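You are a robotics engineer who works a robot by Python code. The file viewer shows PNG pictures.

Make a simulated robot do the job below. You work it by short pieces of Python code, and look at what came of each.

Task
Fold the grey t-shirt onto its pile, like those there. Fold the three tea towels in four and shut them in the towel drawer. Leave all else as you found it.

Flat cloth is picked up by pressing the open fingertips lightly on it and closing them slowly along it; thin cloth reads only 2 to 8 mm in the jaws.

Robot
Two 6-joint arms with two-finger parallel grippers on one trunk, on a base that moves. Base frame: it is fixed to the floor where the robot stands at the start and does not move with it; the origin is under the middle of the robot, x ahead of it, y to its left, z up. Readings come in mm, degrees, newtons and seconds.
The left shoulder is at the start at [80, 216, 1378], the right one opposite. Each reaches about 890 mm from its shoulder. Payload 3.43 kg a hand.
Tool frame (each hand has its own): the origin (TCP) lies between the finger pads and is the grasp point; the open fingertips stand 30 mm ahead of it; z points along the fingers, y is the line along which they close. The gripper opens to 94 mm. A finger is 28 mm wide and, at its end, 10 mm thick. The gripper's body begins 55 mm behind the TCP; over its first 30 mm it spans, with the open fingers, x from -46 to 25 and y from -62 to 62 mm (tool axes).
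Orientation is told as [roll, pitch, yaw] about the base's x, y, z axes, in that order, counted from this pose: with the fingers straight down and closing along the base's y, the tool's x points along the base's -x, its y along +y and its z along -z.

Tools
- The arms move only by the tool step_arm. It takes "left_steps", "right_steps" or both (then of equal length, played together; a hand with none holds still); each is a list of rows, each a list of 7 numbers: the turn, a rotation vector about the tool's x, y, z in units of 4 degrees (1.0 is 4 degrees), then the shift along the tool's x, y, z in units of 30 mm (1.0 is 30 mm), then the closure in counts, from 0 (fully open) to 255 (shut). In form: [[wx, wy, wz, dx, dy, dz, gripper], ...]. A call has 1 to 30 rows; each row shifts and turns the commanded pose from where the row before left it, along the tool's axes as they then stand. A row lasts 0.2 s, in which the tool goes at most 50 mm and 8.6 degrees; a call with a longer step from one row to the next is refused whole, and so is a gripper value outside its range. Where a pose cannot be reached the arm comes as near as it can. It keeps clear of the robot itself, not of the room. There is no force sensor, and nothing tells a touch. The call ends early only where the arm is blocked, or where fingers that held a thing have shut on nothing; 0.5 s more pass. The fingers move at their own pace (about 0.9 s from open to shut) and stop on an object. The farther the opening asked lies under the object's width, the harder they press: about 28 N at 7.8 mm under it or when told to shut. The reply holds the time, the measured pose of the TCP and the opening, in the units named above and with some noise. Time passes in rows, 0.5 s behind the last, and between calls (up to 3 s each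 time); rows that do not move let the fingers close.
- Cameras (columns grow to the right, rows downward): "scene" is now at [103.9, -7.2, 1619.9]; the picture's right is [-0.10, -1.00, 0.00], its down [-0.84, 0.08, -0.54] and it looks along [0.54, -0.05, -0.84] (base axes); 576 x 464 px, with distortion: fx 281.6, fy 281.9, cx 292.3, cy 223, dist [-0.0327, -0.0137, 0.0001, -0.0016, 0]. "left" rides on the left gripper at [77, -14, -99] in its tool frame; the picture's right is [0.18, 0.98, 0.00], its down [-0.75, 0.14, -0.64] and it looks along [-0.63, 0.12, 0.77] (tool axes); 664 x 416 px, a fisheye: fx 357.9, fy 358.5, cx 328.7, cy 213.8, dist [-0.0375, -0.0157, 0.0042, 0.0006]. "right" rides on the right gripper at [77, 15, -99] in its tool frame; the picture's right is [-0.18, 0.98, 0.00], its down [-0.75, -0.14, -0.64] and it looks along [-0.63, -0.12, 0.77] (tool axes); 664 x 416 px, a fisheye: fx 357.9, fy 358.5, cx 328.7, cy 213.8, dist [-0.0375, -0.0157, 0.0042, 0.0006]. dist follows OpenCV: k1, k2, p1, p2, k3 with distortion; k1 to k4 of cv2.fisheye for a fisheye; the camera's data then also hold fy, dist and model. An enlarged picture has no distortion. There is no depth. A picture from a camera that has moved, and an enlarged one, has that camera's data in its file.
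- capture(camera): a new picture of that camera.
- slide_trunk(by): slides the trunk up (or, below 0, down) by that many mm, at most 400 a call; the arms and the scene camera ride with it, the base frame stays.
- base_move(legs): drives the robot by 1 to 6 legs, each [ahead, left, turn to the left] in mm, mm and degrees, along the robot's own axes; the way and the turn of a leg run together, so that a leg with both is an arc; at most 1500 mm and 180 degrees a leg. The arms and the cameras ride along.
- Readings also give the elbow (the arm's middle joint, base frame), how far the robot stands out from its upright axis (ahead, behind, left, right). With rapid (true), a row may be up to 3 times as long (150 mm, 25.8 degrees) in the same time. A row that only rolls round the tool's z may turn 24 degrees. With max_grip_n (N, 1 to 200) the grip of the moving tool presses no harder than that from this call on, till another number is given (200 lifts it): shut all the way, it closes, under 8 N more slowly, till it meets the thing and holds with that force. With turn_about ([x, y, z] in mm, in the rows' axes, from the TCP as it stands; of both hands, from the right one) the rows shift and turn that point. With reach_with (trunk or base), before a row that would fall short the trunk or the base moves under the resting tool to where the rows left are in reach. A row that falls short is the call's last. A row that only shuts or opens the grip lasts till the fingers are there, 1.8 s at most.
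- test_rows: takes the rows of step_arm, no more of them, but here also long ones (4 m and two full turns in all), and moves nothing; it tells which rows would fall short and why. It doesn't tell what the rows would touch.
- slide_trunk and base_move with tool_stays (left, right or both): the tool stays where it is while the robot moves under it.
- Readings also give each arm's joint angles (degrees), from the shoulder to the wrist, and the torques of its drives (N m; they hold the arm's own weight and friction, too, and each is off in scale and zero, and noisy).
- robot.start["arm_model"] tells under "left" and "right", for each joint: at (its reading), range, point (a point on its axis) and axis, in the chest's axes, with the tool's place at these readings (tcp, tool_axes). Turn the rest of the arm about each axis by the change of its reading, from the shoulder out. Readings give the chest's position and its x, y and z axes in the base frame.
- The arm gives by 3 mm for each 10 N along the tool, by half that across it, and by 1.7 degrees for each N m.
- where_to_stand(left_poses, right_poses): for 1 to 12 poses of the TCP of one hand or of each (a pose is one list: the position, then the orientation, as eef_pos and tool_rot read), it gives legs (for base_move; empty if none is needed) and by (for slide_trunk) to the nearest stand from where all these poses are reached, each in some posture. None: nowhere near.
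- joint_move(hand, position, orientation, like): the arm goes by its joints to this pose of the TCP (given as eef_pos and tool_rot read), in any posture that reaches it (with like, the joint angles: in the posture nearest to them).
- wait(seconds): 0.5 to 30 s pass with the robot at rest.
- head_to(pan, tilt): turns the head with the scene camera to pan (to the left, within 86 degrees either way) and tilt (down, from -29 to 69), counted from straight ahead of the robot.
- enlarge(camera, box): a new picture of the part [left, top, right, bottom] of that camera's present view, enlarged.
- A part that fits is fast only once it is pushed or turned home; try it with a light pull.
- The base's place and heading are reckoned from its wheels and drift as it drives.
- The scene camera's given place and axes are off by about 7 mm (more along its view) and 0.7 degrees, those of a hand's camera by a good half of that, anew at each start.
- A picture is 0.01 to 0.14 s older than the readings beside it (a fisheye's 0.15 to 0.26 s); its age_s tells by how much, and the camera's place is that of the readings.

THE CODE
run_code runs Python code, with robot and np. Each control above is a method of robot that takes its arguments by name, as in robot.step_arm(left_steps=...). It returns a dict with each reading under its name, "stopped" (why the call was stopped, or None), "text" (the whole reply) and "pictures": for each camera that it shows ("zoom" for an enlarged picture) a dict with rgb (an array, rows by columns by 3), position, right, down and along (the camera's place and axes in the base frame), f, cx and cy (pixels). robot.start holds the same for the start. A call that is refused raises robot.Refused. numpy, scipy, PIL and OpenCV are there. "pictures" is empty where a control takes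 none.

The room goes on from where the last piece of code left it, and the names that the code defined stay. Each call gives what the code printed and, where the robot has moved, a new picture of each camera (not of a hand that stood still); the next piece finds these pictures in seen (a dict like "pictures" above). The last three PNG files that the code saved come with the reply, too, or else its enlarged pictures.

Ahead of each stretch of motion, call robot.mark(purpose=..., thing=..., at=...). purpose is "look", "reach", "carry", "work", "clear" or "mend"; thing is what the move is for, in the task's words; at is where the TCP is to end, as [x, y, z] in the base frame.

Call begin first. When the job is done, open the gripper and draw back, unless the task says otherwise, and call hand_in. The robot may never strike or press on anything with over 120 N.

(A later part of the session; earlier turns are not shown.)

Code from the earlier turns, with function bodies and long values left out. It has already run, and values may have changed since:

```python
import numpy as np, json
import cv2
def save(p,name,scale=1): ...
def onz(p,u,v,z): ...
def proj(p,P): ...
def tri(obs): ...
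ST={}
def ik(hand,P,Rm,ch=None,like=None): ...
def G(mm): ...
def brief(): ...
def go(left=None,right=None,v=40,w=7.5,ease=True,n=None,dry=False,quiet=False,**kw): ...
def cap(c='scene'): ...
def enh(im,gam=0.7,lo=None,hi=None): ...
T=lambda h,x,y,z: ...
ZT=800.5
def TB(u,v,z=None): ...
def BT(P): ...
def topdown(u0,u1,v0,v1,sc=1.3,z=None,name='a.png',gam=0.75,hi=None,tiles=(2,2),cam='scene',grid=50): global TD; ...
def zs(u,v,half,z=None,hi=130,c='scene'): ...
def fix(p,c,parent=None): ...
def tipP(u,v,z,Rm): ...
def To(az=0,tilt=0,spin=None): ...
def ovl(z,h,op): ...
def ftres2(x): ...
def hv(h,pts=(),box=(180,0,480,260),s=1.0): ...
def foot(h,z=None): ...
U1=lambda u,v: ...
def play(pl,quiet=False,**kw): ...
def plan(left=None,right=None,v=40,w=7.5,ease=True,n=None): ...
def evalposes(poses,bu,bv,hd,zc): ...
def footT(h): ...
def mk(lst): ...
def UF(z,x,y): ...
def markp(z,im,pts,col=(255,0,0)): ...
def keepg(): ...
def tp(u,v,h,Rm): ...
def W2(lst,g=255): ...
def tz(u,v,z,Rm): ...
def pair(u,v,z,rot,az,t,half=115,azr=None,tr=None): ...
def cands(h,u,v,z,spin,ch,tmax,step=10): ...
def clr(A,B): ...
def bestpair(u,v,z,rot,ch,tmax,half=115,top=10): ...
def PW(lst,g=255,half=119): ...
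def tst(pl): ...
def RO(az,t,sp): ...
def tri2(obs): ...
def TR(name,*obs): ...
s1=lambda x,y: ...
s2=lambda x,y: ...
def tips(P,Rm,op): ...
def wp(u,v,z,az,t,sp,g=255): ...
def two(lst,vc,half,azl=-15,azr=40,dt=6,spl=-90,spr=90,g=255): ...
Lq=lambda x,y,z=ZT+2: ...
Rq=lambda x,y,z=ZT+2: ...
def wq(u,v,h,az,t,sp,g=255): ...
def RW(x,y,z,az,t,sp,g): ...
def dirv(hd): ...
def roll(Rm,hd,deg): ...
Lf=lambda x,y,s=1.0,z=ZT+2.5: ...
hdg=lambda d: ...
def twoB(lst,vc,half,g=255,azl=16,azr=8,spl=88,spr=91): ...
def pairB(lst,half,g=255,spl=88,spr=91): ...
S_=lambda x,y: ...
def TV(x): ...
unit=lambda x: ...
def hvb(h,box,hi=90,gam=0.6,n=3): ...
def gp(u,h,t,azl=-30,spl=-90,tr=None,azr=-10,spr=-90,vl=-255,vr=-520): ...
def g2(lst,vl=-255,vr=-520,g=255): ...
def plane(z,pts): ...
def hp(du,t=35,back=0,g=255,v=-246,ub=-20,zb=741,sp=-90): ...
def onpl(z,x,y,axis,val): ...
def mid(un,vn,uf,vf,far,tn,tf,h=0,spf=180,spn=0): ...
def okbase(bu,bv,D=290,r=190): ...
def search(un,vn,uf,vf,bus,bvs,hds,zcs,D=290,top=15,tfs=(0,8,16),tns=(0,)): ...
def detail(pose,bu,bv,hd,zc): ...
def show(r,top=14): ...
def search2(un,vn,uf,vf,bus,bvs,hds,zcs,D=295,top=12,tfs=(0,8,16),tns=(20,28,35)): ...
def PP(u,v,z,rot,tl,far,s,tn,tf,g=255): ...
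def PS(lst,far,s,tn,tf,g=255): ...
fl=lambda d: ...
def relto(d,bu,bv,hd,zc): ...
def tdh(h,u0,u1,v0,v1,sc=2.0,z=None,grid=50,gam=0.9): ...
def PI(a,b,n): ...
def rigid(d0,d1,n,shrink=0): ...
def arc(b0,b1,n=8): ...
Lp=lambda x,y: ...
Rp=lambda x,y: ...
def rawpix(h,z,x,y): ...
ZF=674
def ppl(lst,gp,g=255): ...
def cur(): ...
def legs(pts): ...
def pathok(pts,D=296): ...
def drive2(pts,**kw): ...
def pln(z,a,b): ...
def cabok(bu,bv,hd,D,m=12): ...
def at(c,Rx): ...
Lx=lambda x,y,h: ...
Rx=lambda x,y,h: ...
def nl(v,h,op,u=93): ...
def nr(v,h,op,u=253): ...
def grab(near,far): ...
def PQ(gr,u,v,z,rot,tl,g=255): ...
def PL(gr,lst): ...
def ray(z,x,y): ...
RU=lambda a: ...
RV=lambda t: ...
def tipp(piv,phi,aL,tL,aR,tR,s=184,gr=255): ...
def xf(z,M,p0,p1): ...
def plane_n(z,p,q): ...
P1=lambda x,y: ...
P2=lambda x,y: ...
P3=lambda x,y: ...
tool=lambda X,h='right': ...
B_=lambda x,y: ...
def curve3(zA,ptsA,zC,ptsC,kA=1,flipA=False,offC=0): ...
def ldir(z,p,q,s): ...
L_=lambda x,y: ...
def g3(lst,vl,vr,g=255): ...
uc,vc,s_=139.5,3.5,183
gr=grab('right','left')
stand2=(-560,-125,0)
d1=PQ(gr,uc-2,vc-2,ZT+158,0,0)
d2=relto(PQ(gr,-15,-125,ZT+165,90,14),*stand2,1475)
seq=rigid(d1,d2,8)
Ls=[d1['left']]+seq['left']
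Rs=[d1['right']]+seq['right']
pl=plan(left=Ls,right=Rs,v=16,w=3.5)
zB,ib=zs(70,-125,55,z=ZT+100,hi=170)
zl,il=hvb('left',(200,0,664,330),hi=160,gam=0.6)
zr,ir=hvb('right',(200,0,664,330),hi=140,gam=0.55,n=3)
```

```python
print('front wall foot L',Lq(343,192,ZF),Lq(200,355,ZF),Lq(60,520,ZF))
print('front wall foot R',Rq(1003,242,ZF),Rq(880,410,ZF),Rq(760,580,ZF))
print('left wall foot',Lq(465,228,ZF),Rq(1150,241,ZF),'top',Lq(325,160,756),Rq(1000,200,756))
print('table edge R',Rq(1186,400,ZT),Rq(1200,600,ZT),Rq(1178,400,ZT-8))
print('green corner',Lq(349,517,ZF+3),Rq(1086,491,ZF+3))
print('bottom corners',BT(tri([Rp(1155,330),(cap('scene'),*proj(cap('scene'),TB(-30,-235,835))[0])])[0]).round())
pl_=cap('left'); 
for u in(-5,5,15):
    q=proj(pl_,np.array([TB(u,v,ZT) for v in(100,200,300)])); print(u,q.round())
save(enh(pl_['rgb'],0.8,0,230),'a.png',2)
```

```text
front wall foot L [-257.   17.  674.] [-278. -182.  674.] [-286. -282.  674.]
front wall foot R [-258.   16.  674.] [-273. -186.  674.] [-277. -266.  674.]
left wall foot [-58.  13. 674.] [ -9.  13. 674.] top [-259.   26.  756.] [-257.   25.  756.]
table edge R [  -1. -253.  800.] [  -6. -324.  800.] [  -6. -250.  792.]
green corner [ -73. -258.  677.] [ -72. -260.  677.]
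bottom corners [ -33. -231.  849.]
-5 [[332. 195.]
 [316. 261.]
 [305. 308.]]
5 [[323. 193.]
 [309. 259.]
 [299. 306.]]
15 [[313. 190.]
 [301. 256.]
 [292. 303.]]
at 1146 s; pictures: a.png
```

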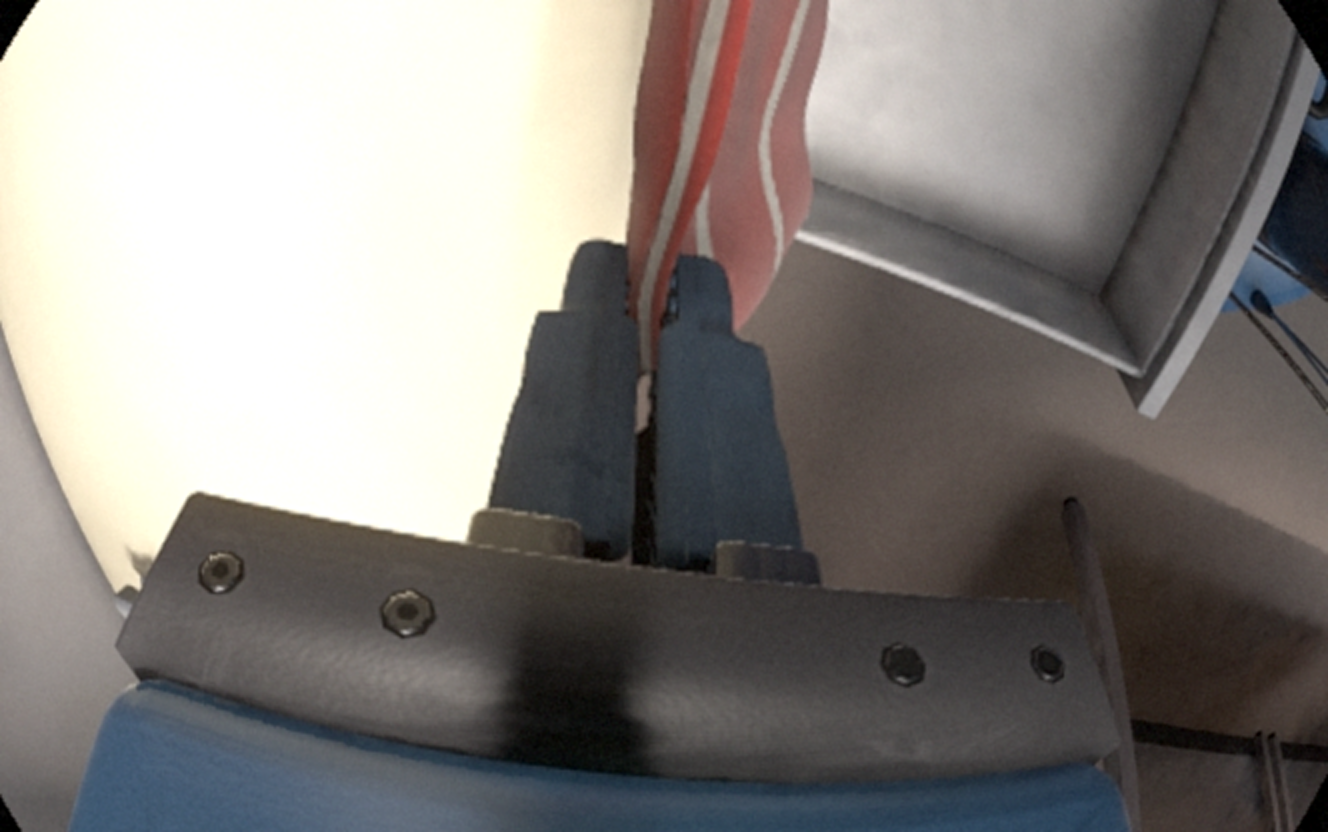

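```python
VC=-121; RT=88.3
d=PL(gr,[(-40,VC,ZT+125,RT,18),(-37,VC,ZT+60,RT,24),(-33,VC,ZF+146,RT,27)])
robot.mark(purpose='carry',thing='red tea towel into the towel drawer',at=list(map(float,PQ(gr,-172,VC,ZF+14,RT,11)['right'][0])))
go(**d,v=16,w=3)
zl,il=hvb('left',(200,0,664,330),hi=160,gam=0.6)
zr,ir=hvb('right',(200,0,500,250),hi=120,gam=0.55,n=3)
save(np.hstack([il,ir]),'a.png')
zB,ib=zs(-40,-125,50,z=ZF+70,hi=170); save(ib,'b.png',1.7)
```

```text
left rows 12 margin 21.0 at 0 [-17  11   0  97  -4 -94 106] jump 4
right rows 12 margin 25.8 at 0 [ -6   9   0  97  22 -89 -84] jump 4
arm-arm clearance 63 at 11
left arm-table 213 at 11 hand body-table 240 at 2
right arm-table 199 at 11 hand body-table 237 at 1
left [612.5, 208.7, 848.8] [-26.7, -1.0, 92.5] open 7.6 err [-0.3 -1.7  0.6] tq [1.12, 10.32, -0.11, 8.41, -0.07, 0.47, 0.08]
right [619.1, 26.7, 848.2] [-29.1, -22.1, 103.9] open 6.2 err [-0.5 -1.4  0.2] tq [1.07, 6.65, -0.46, 4.86, 0.17, 0.38, 0.04]
t 1149.3 base [107.1, 75.7, 3.9] chest z 1475.3 stopped None
at 1150 s; pictures: scene, right, left, a.png, b.png
```

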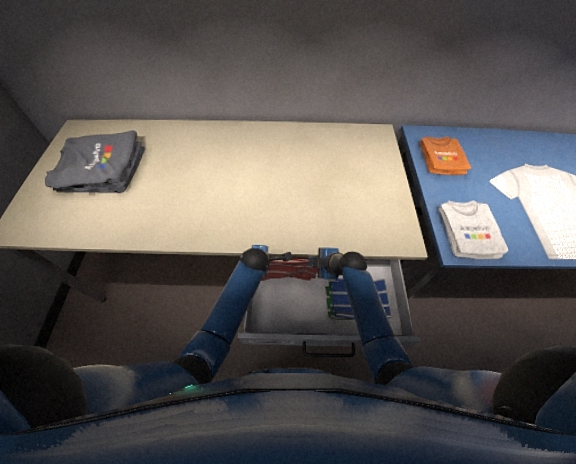

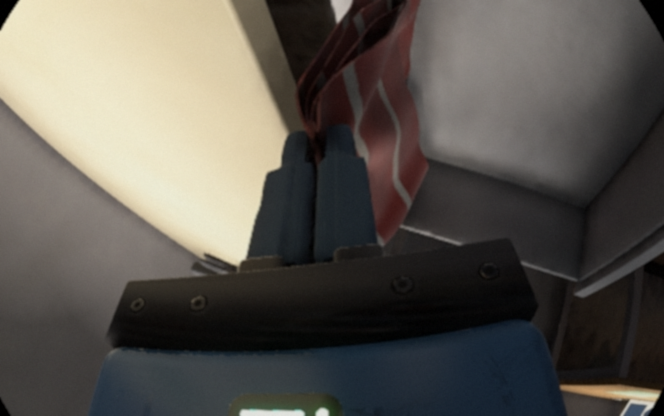

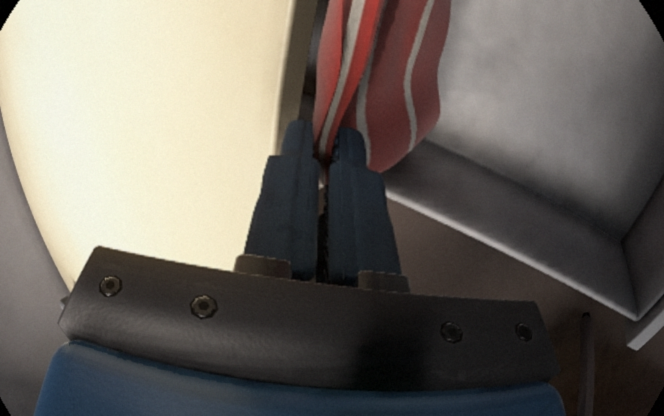

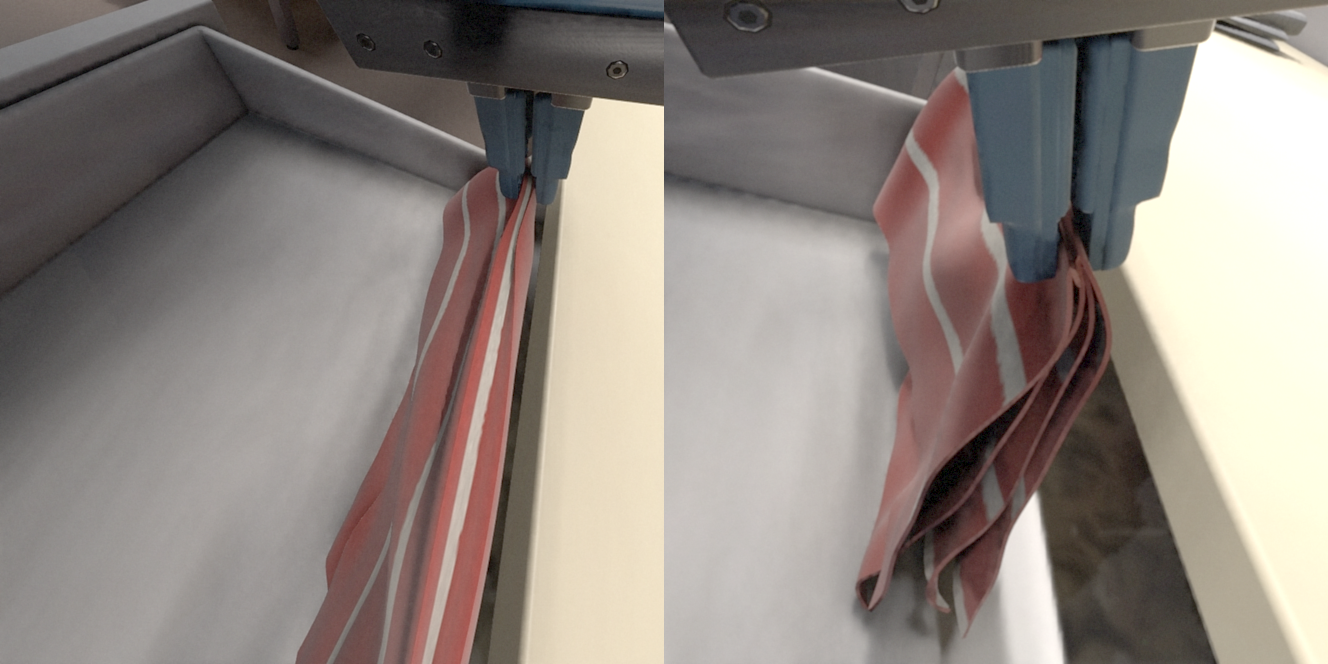

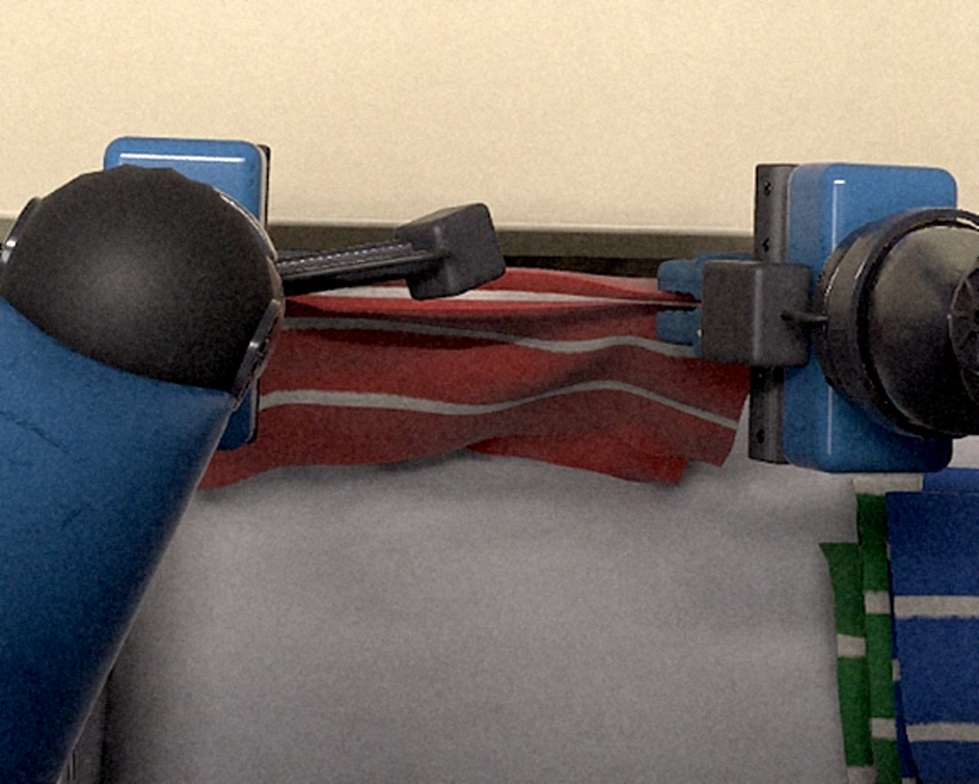

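```python
d=PL(gr,[(-48,VC,ZF+138,RT,27),(-68,VC,ZF+123,RT,26),(-92,VC,ZF+100,RT,23)])
go(**d,v=11,w=3,quiet=True)
zl,il=hvb('left',(200,0,560,300),hi=160,gam=0.6)
zr,ir=hvb('right',(180,0,480,250),hi=120,gam=0.55,n=3)
save(np.hstack([il,ir]),'a.png')
zB,ib=zs(-60,-125,50,z=ZF+50,hi=170); save(ib,'b.png',1.7)
```

```text
at 1152 s; pictures: scene, right, left, a.png, b.png
```

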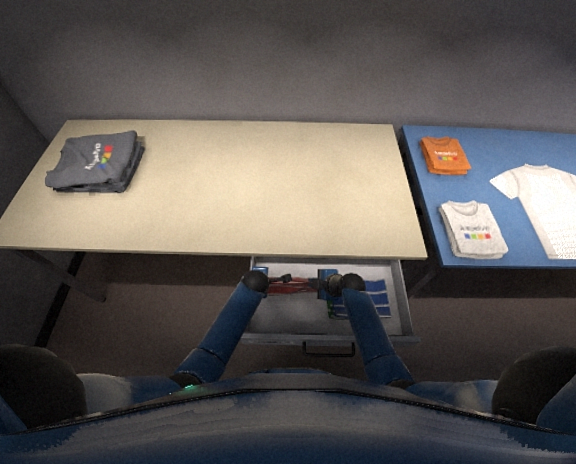

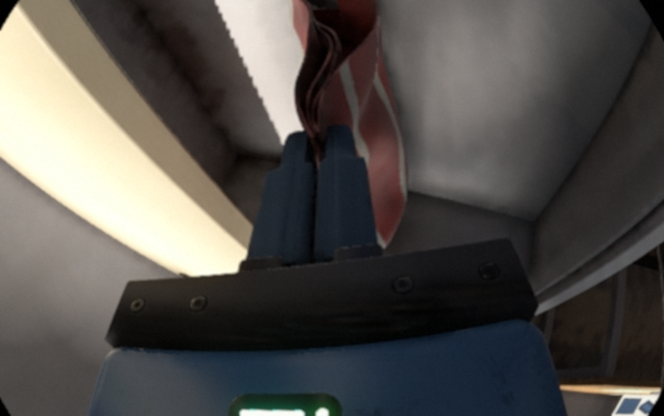

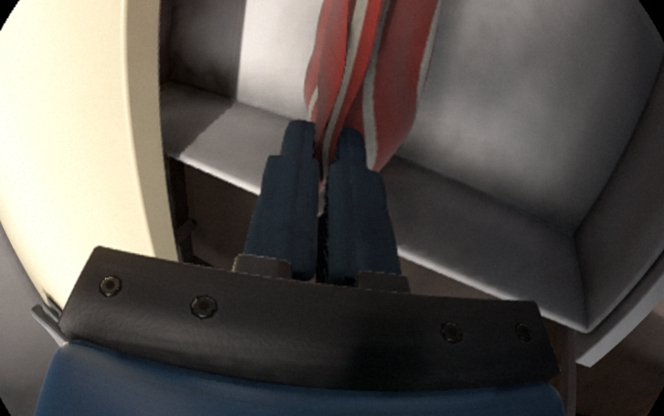

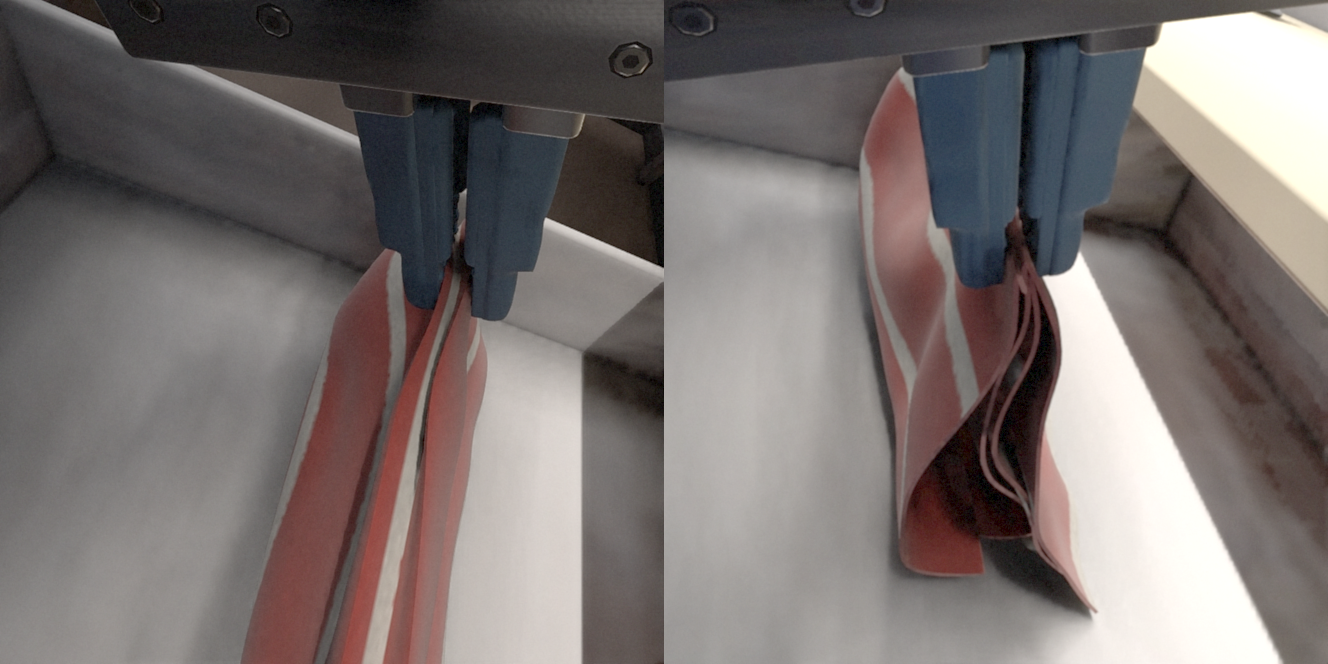

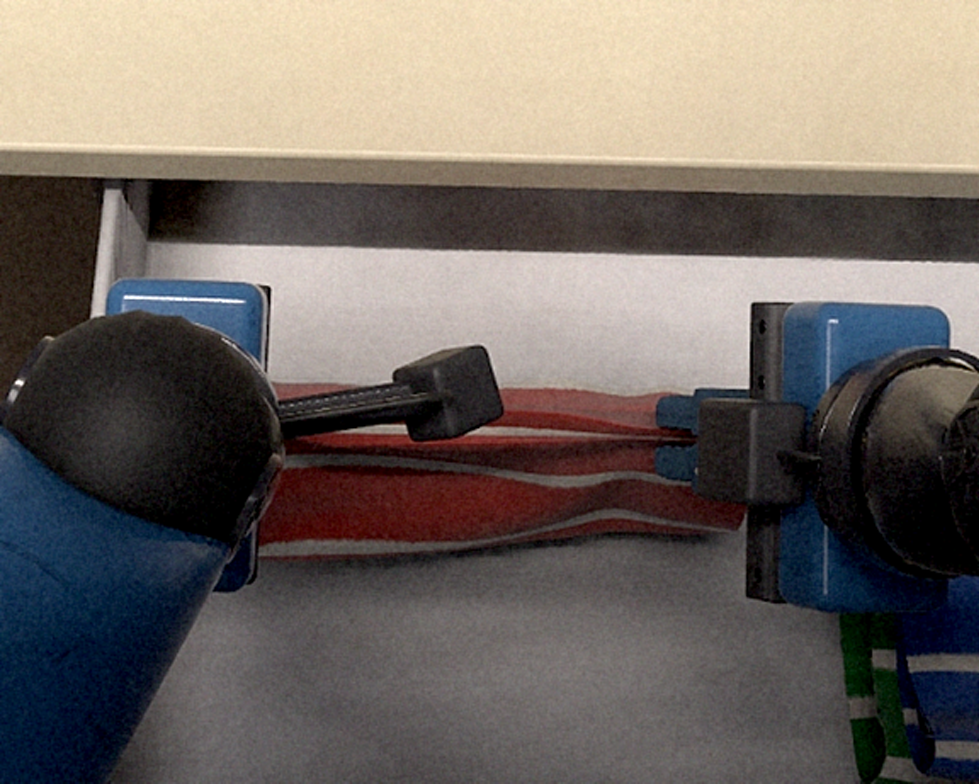

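```python
d=PL(gr,[(-122,VC,ZF+76,RT,18),(-150,VC,ZF+50,RT,12),(-174,VC,ZF+30,RT,6),(-190,VC,ZF+18,RT,3)])
go(**d,v=10,w=3)
zl,il=hvb('left',(150,0,510,300),hi=160,gam=0.6)
zr,ir=hvb('right',(130,0,480,250),hi=120,gam=0.55,n=3)
save(np.hstack([il,ir]),'a.png')
topdown(-300,20,-330,60,sc=2.4,z=ZF+10,name='b.png')
```

```text
left rows 14 margin 28.4 at 13 [-23   1   0  60  -1 -58 112] jump 2
right rows 14 margin 27.5 at 13 [-10  -1   0  59  29 -53 -96] jump 2
arm-arm clearance 63 at 11
left arm-table 181 at 13 hand body-table 999 at None
right arm-table 180 at 13 hand body-table 999 at None
left [468.0, 199.3, 723.0] [-3.1, -0.2, 92.1] open 7.3 err [-0.6 -1.1  0.6] tq [0.97, 7.71, 0.13, 6.45, 0.04, -0.07, 0.06]
right [475.1, 16.6, 724.5] [-3.2, -24.3, 93.6] open 5.9 err [-0.7 -1.5 -0.1] tq [1.18, 5.13, -0.65, 3.41, 0.12, 0.0, 0.07]
t 1155.1 base [107.1, 75.7, 3.9] chest z 1475.3 stopped None
at 1155 s; pictures: scene, right, left, a.png, b.png
```

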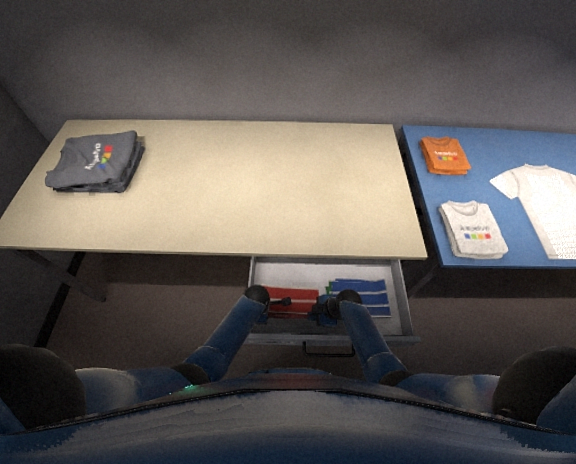

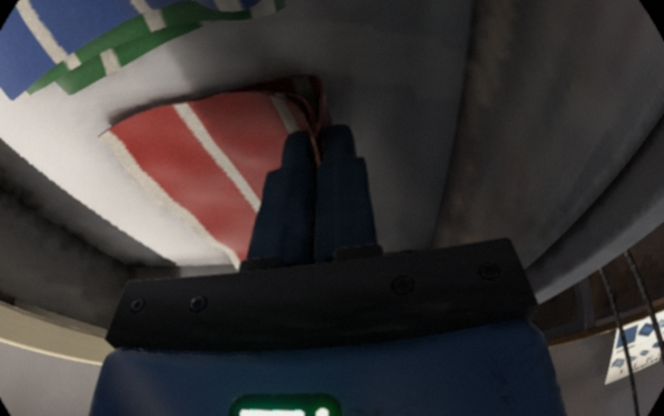

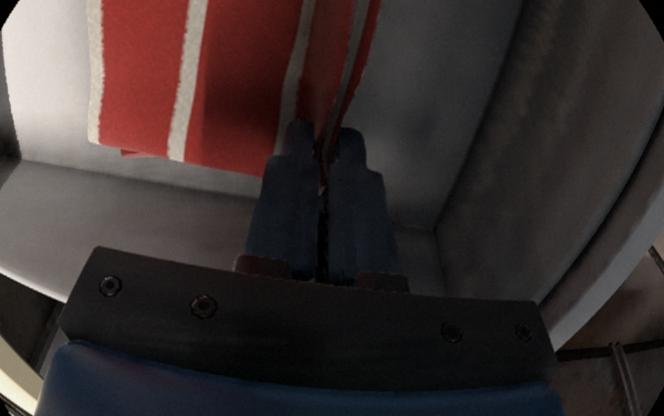

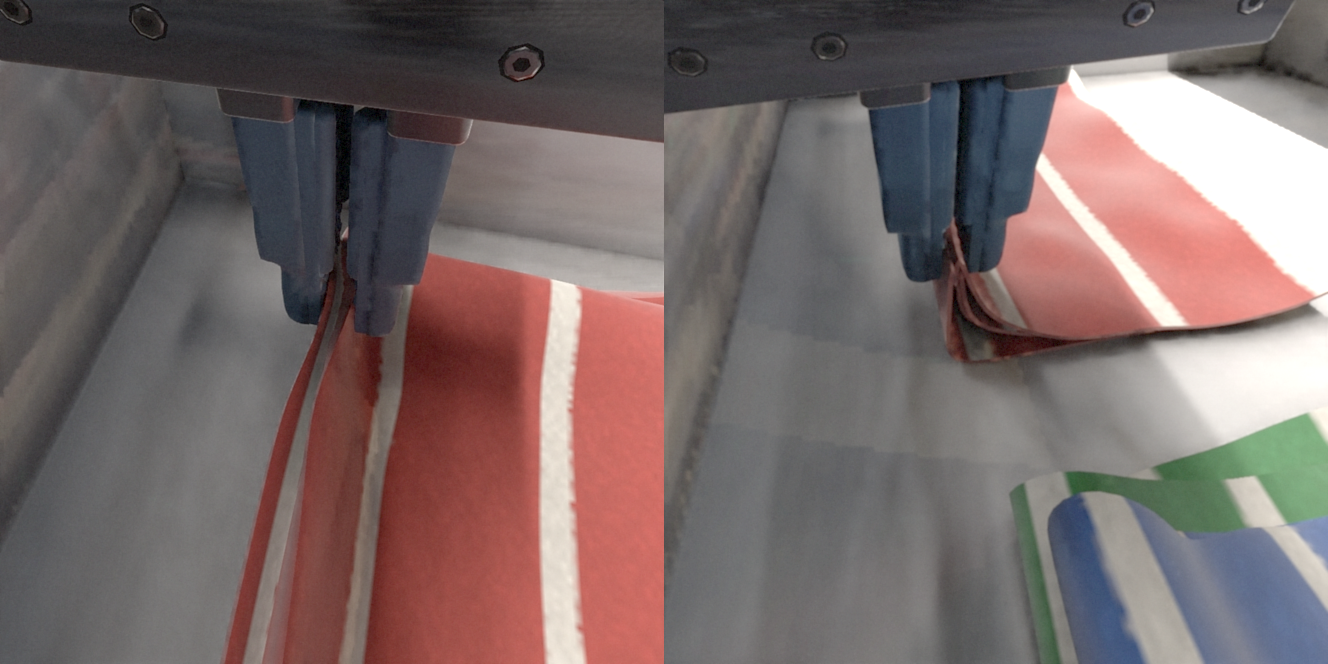

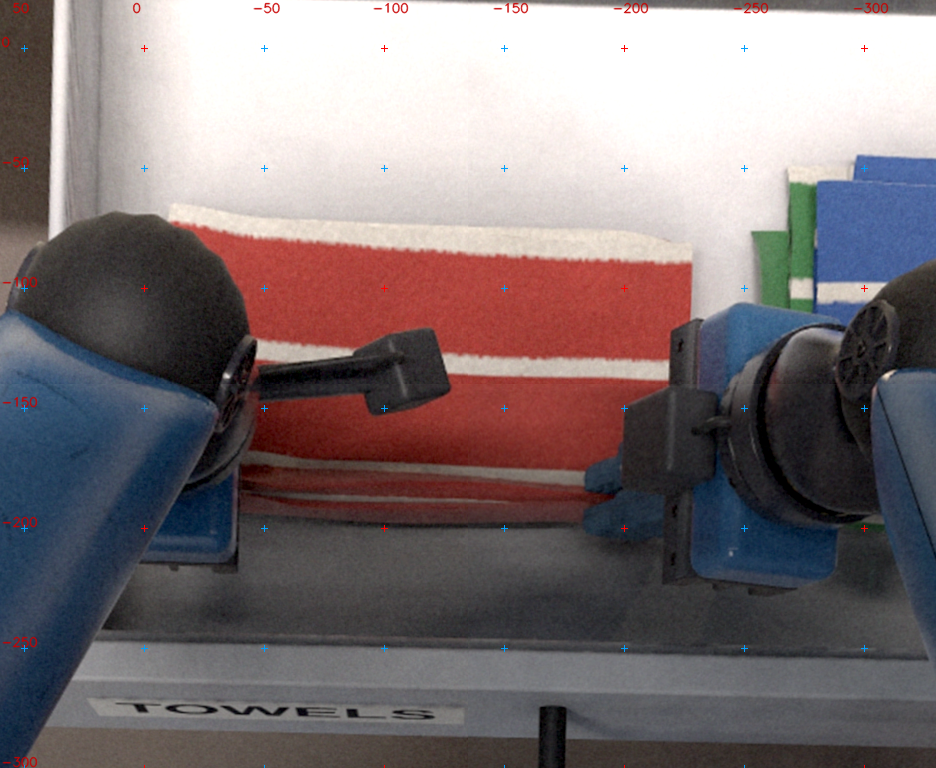

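```python
robot.mark(purpose='clear',thing='red tea towel',at=list(map(float,PQ(gr,-185,VC,ZF+150,RT,8)['right'][0])))
q=[PQ(gr,u,VC,ZF+h,RT,3,G(o)) for u,h,o in[(-190,17,14),(-191,18,21),(-192,20,28),(-193,22,32),(-193,24,32)]]
play({h:[x[h] for x in q] for h in('left','right')},quiet=True)
q=[PQ(gr,u,VC,ZF+h,RT,t,G(32)) for u,h,t in[(-196,45,3),(-192,100,6)]]
go(**{h:[x[h] for x in q] for h in('left','right')},v=14,quiet=True)
zl,il=hvb('left',(150,0,510,300),hi=160,gam=0.6)
zr,ir=hvb('right',(130,0,480,250),hi=120,gam=0.55,n=3)
save(np.hstack([il,ir]),'a.png')
topdown(-300,20,-330,60,sc=2.4,z=ZF+10,name='b.png')
```

```text
at 1159 s; pictures: scene, right, left, a.png, b.png
```

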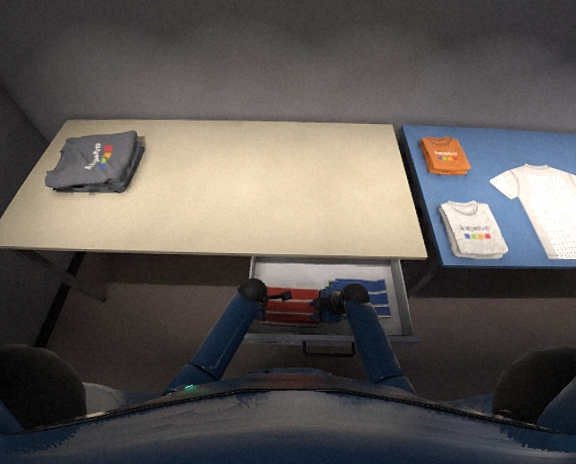

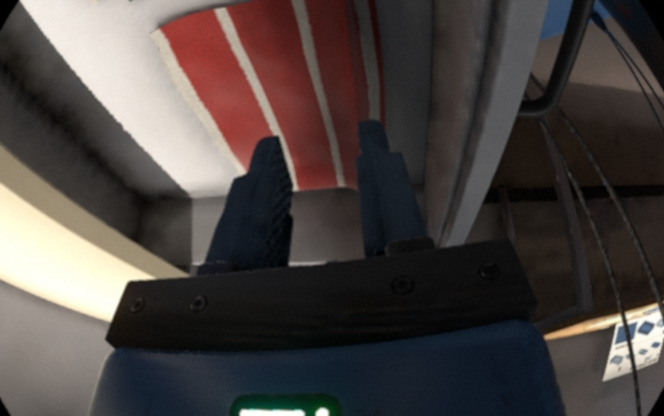

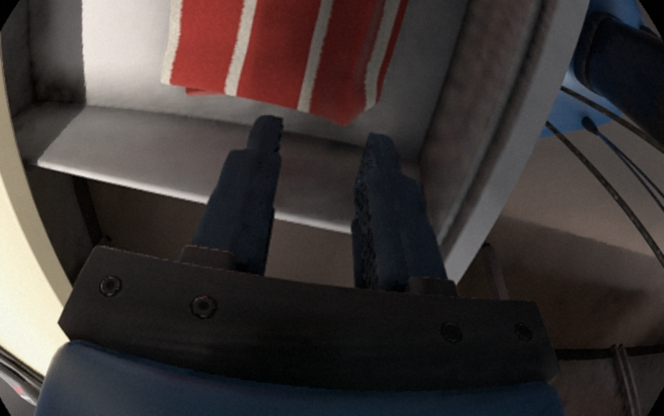

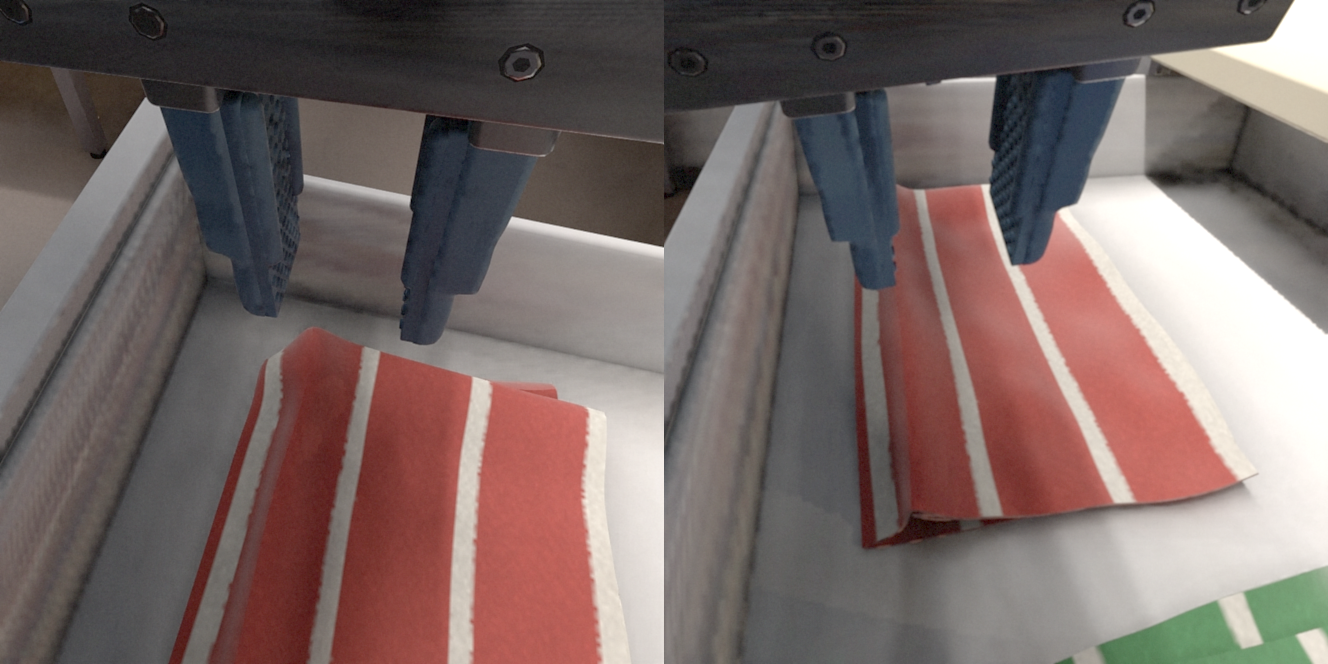

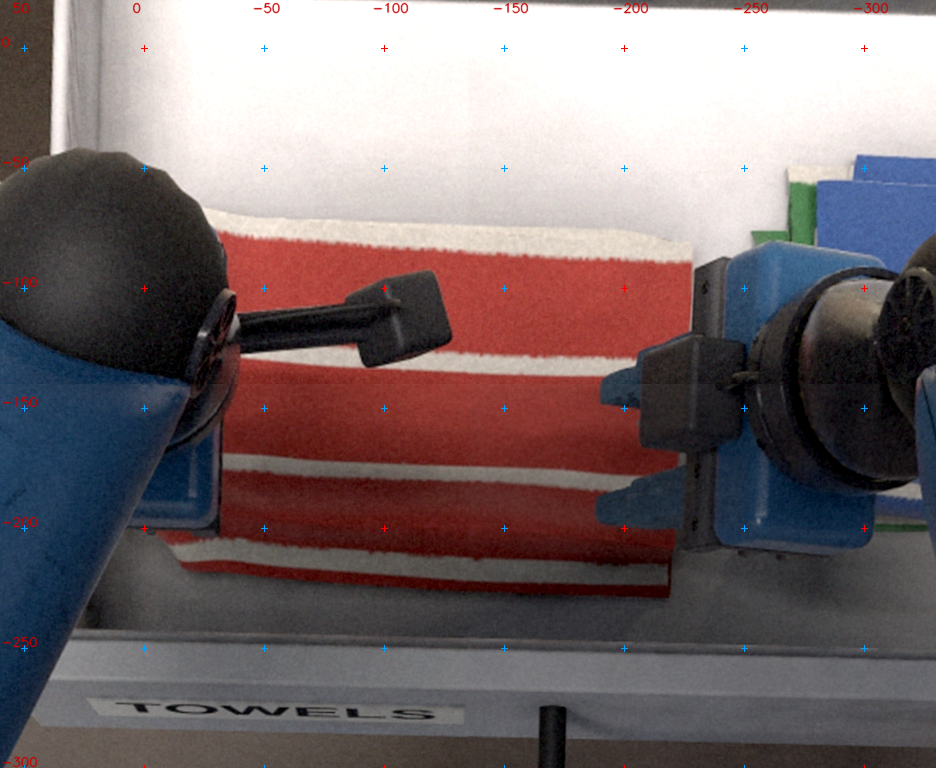

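```python
zB,ib=zs(-325,-250,45,z=738,hi=110); save(ib,'b.png',1.7)
zr,ir=hvb('right',(440,0,664,200),hi=90,gam=0.55,n=3)
zl,il=hvb('left',(440,0,664,200),hi=90,gam=0.55,n=3)
save(np.hstack([il,ir]),'a.png')
ch=(np.array(ST['chest position']),np.array(ST['chest axes']).T)
for v in(-250,-290):
  for du,t in[(298,5),(298,15),(298,24),(150,20),(0,24)]:
    P,Rm,g=hp(du,t,v=v,ub=-29,sp=90); q,m=ik('right',P,Rm,ch,like=ST['right_joint angles']); print(v,du,t,np.round(q).astype(int),round(m))
```

```text
-250 298 5 [-35 -23   0  88  -3 -61 -54] 43
-250 298 15 [-44 -26   0  88 -13 -52 -39] 40
-250 298 24 [-55 -28   0  87 -27 -48 -18] 38
-250 150 20 [-22 -10   0  76 -10 -47 -62] 51
-250 0 24 [-15  13   0  47 -10 -37 -69] 16
-290 298 5 [-22 -26   0  89  -2 -59 -67] 40
-290 298 15 [-29 -30   0  90 -10 -48 -56] 36
-290 298 24 [-39 -32   0  88 -24 -40 -34] 34
-290 150 20 [-13 -12   0  77  -6 -46 -73] 53
-290 0 24 [ -8  11   0  50  -6 -37 -78] 18
at 1159 s; pictures: b.png, a.png
```

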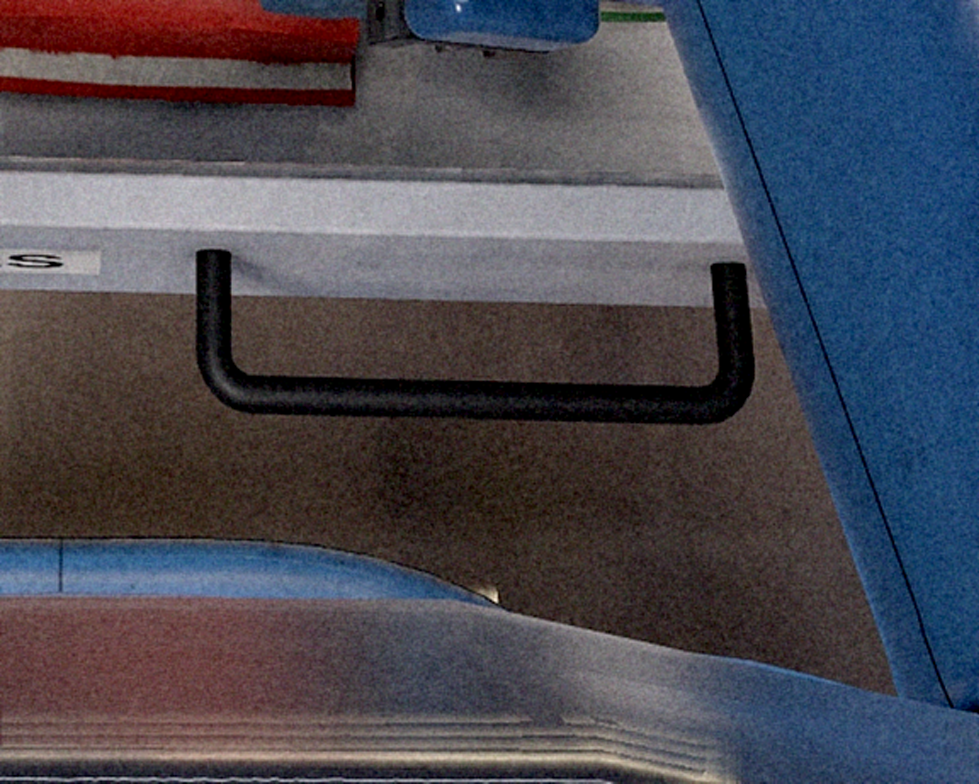

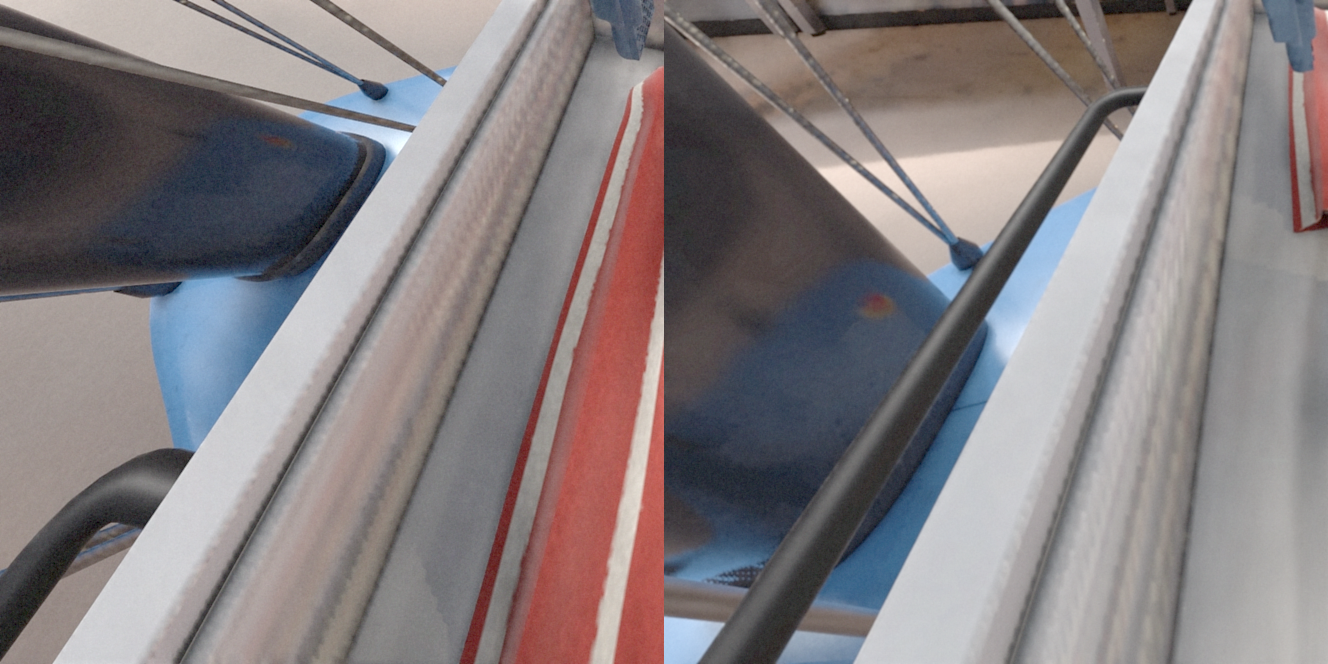

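```python
c=TR('left bend',B_(222,385),Lp(112,495),Rp(1100,108))
for x,y in[(300,396),(480,400),(680,404)]: print('scene',BT(onz(zB,x/1.7,y/1.7,739)).round(1))
for x,y in[(1040,200),(950,335),(850,485),(770,605)]: print('right',Rq(x,y,739))
for x,y in[(60,550),(15,620)]: print('left',Lq(x,y,739))
print('panel top front edge',Rq(1100,180,768),Rq(880,610,768),Lq(400,140,768),Lq(100,590,768))
```

```text
left bend [-323. -174.  732.] [4.4 2.5 2.7]
scene [-325.2 -193.1  739. ]
scene [-326.4 -247.4  739. ]
scene [-327.5 -307.6  739. ]
right [-320. -230.  739.]
right [-321. -267.  739.]
right [-322. -290.  739.]
right [-322. -302.  739.]
left [-320. -181.  739.]
left [-318. -190.  739.]
panel top front edge [-284. -248.  768.] [-285. -310.  768.] [-284.  -88.  768.] [-285. -170.  768.]
at 1159 s; pictures: none, as the robot has not moved
```

```python
AX=-1.2
def hq(du,t,back=0,g=255,v0=-268,u0=-324,zb=735):
    Rm=To(AX,t,90+AX); bar=TB(u0+du*np.cos(np.radians(AX)),v0+du*np.sin(np.radians(AX)),zb); return (bar+Rm[:,2]*(16-30-back),Rm,g)
Rs=[wp(-215,-228,812,60,16,90,G(32)),wp(-290,-260,815,20,10,89,G(32)),hq(0,10,62,G(32))]
Ls=[wp(-195,-15,830,0,8,80,G(36)),wp(-200,40,900,0,14,55,G(40)),wp(-200,80,935,0,20,35,G(40))]
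go(left=Ls,right=Rs,v=22,w=6,dry=True)
tst(plan(left=Ls,right=Rs+[hq(0,10,0,G(32)),hq(150,16,0,G(32)),hq(298,24,0,G(32))],v=40,w=6))
```

```text
left rows 12 margin 21.1 at 11 [ -2 -25   0 126  -1 -81  37] jump 9
right rows 12 margin 34.6 at 10 [-34 -31   0 104  -6 -64 -53] jump 6
arm-arm clearance 67 at 0
left arm-table 251 at 0 hand body-table 999 at None
right arm-table 246 at 0 hand body-table 999 at None
Traceback (most recent call last):
  File "code409", line 7, in <module>
    tst(plan(left=Ls,right=Rs+[hq(0,10,0,G(32)),hq(150,16,0,G(32)),hq(298,24,0,G(32))],v=40,w=6))
        ~~~~^^^^^^^^^^^^^^^^^^^^^^^^^^^^^^^^^^^^^^^^^^^^^^^^^^^^^^^^^^^^^^^^^^^^^^^^^^^^^^^^^^^^
AssertionError
at 1159 s; pictures: none, as the robot has not moved
```

```python
tst(plan(right=Rs+[hq(0,10,0,G(32)),hq(150,16,0,G(32)),hq(298,24,0,G(32))],v=40,w=6))
tst(plan(left=Ls,right=Rs,v=22,w=6))
pl=plan(left=Ls,right=Rs,v=22,w=6); print([tuple(BT(p+Rm@[0,0,30]).round()[[0,2]]) for p,Rm,g in pl['right']])
```

```text
every row is in reach
every row is in reach
[(np.float64(-197.0), np.float64(786.0)), (np.float64(-203.0), np.float64(801.0)), (np.float64(-212.0), np.float64(811.0)), (np.float64(-224.0), np.float64(813.0)), (np.float64(-241.0), np.float64(814.0)), (np.float64(-260.0), np.float64(815.0)), (np.float64(-279.0), np.float64(815.0)), (np.float64(-294.0), np.float64(815.0)), (np.float64(-306.0), np.float64(809.0)), (np.float64(-318.0), np.float64(799.0)), (np.float64(-329.0), np.float64(785.0)), (np.float64(-332.0), np.float64(780.0))]
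at 1159 s; pictures: scene
```

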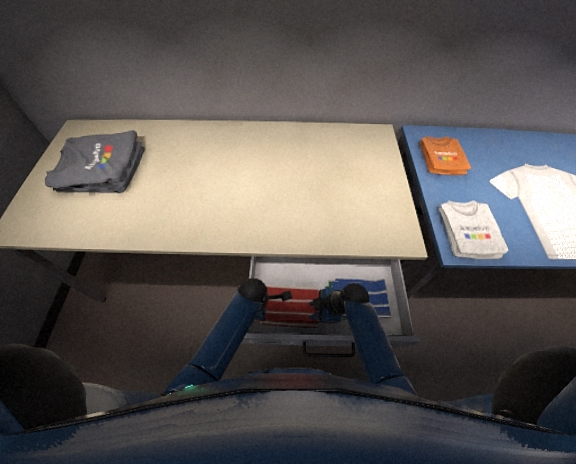

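```python
robot.mark(purpose='reach',thing='towel drawer handle',at=list(map(float,hq(0,10,0)[0])))
go(left=Ls,right=Rs,v=22,w=6,quiet=True); brief()
zr,ir=hvb('right',(150,0,500,280),hi=110,gam=0.55,n=3)
im=ir.copy()
for v in(-200,-230,-268,-300):
    x,y=UF(zr,*proj(zr,TB(-324+(v+268)*0.02,v,735))[0]); cv2.drawMarker(im,(int(x),int(y)),(0,255,0),cv2.MARKER_CROSS,8,1)
save(im,'a.png',1.3)
topdown(-300,20,-560,60,sc=1.8,z=ZF+10,name='b.png')
pl_=cap('left'); save(enh(pl_['rgb'],0.7,0,170)[::-1,::-1],'c.png',1.6)
```

```text
left [439.4, 306.9, 964.1] [-11.6, -16.4, 40.7] open 40.3 err [-0.3 -1.2  0.9] tq [0.77, 0.57, 0.2, 8.85, -0.04, 0.17, 0.16]
right [336.5, -49.4, 809.9] [-10.0, -0.1, 92.8] open 32.5 err [-0.8 -1.8  0.1] tq [1.39, -1.73, -0.6, 3.97, -0.09, 0.08, 0.02]
t 1161.5 base [107.1, 75.7, 3.9] chest z 1475.3 stopped None
at 1161 s; pictures: scene, right, left, a.png, b.png, c.png
```

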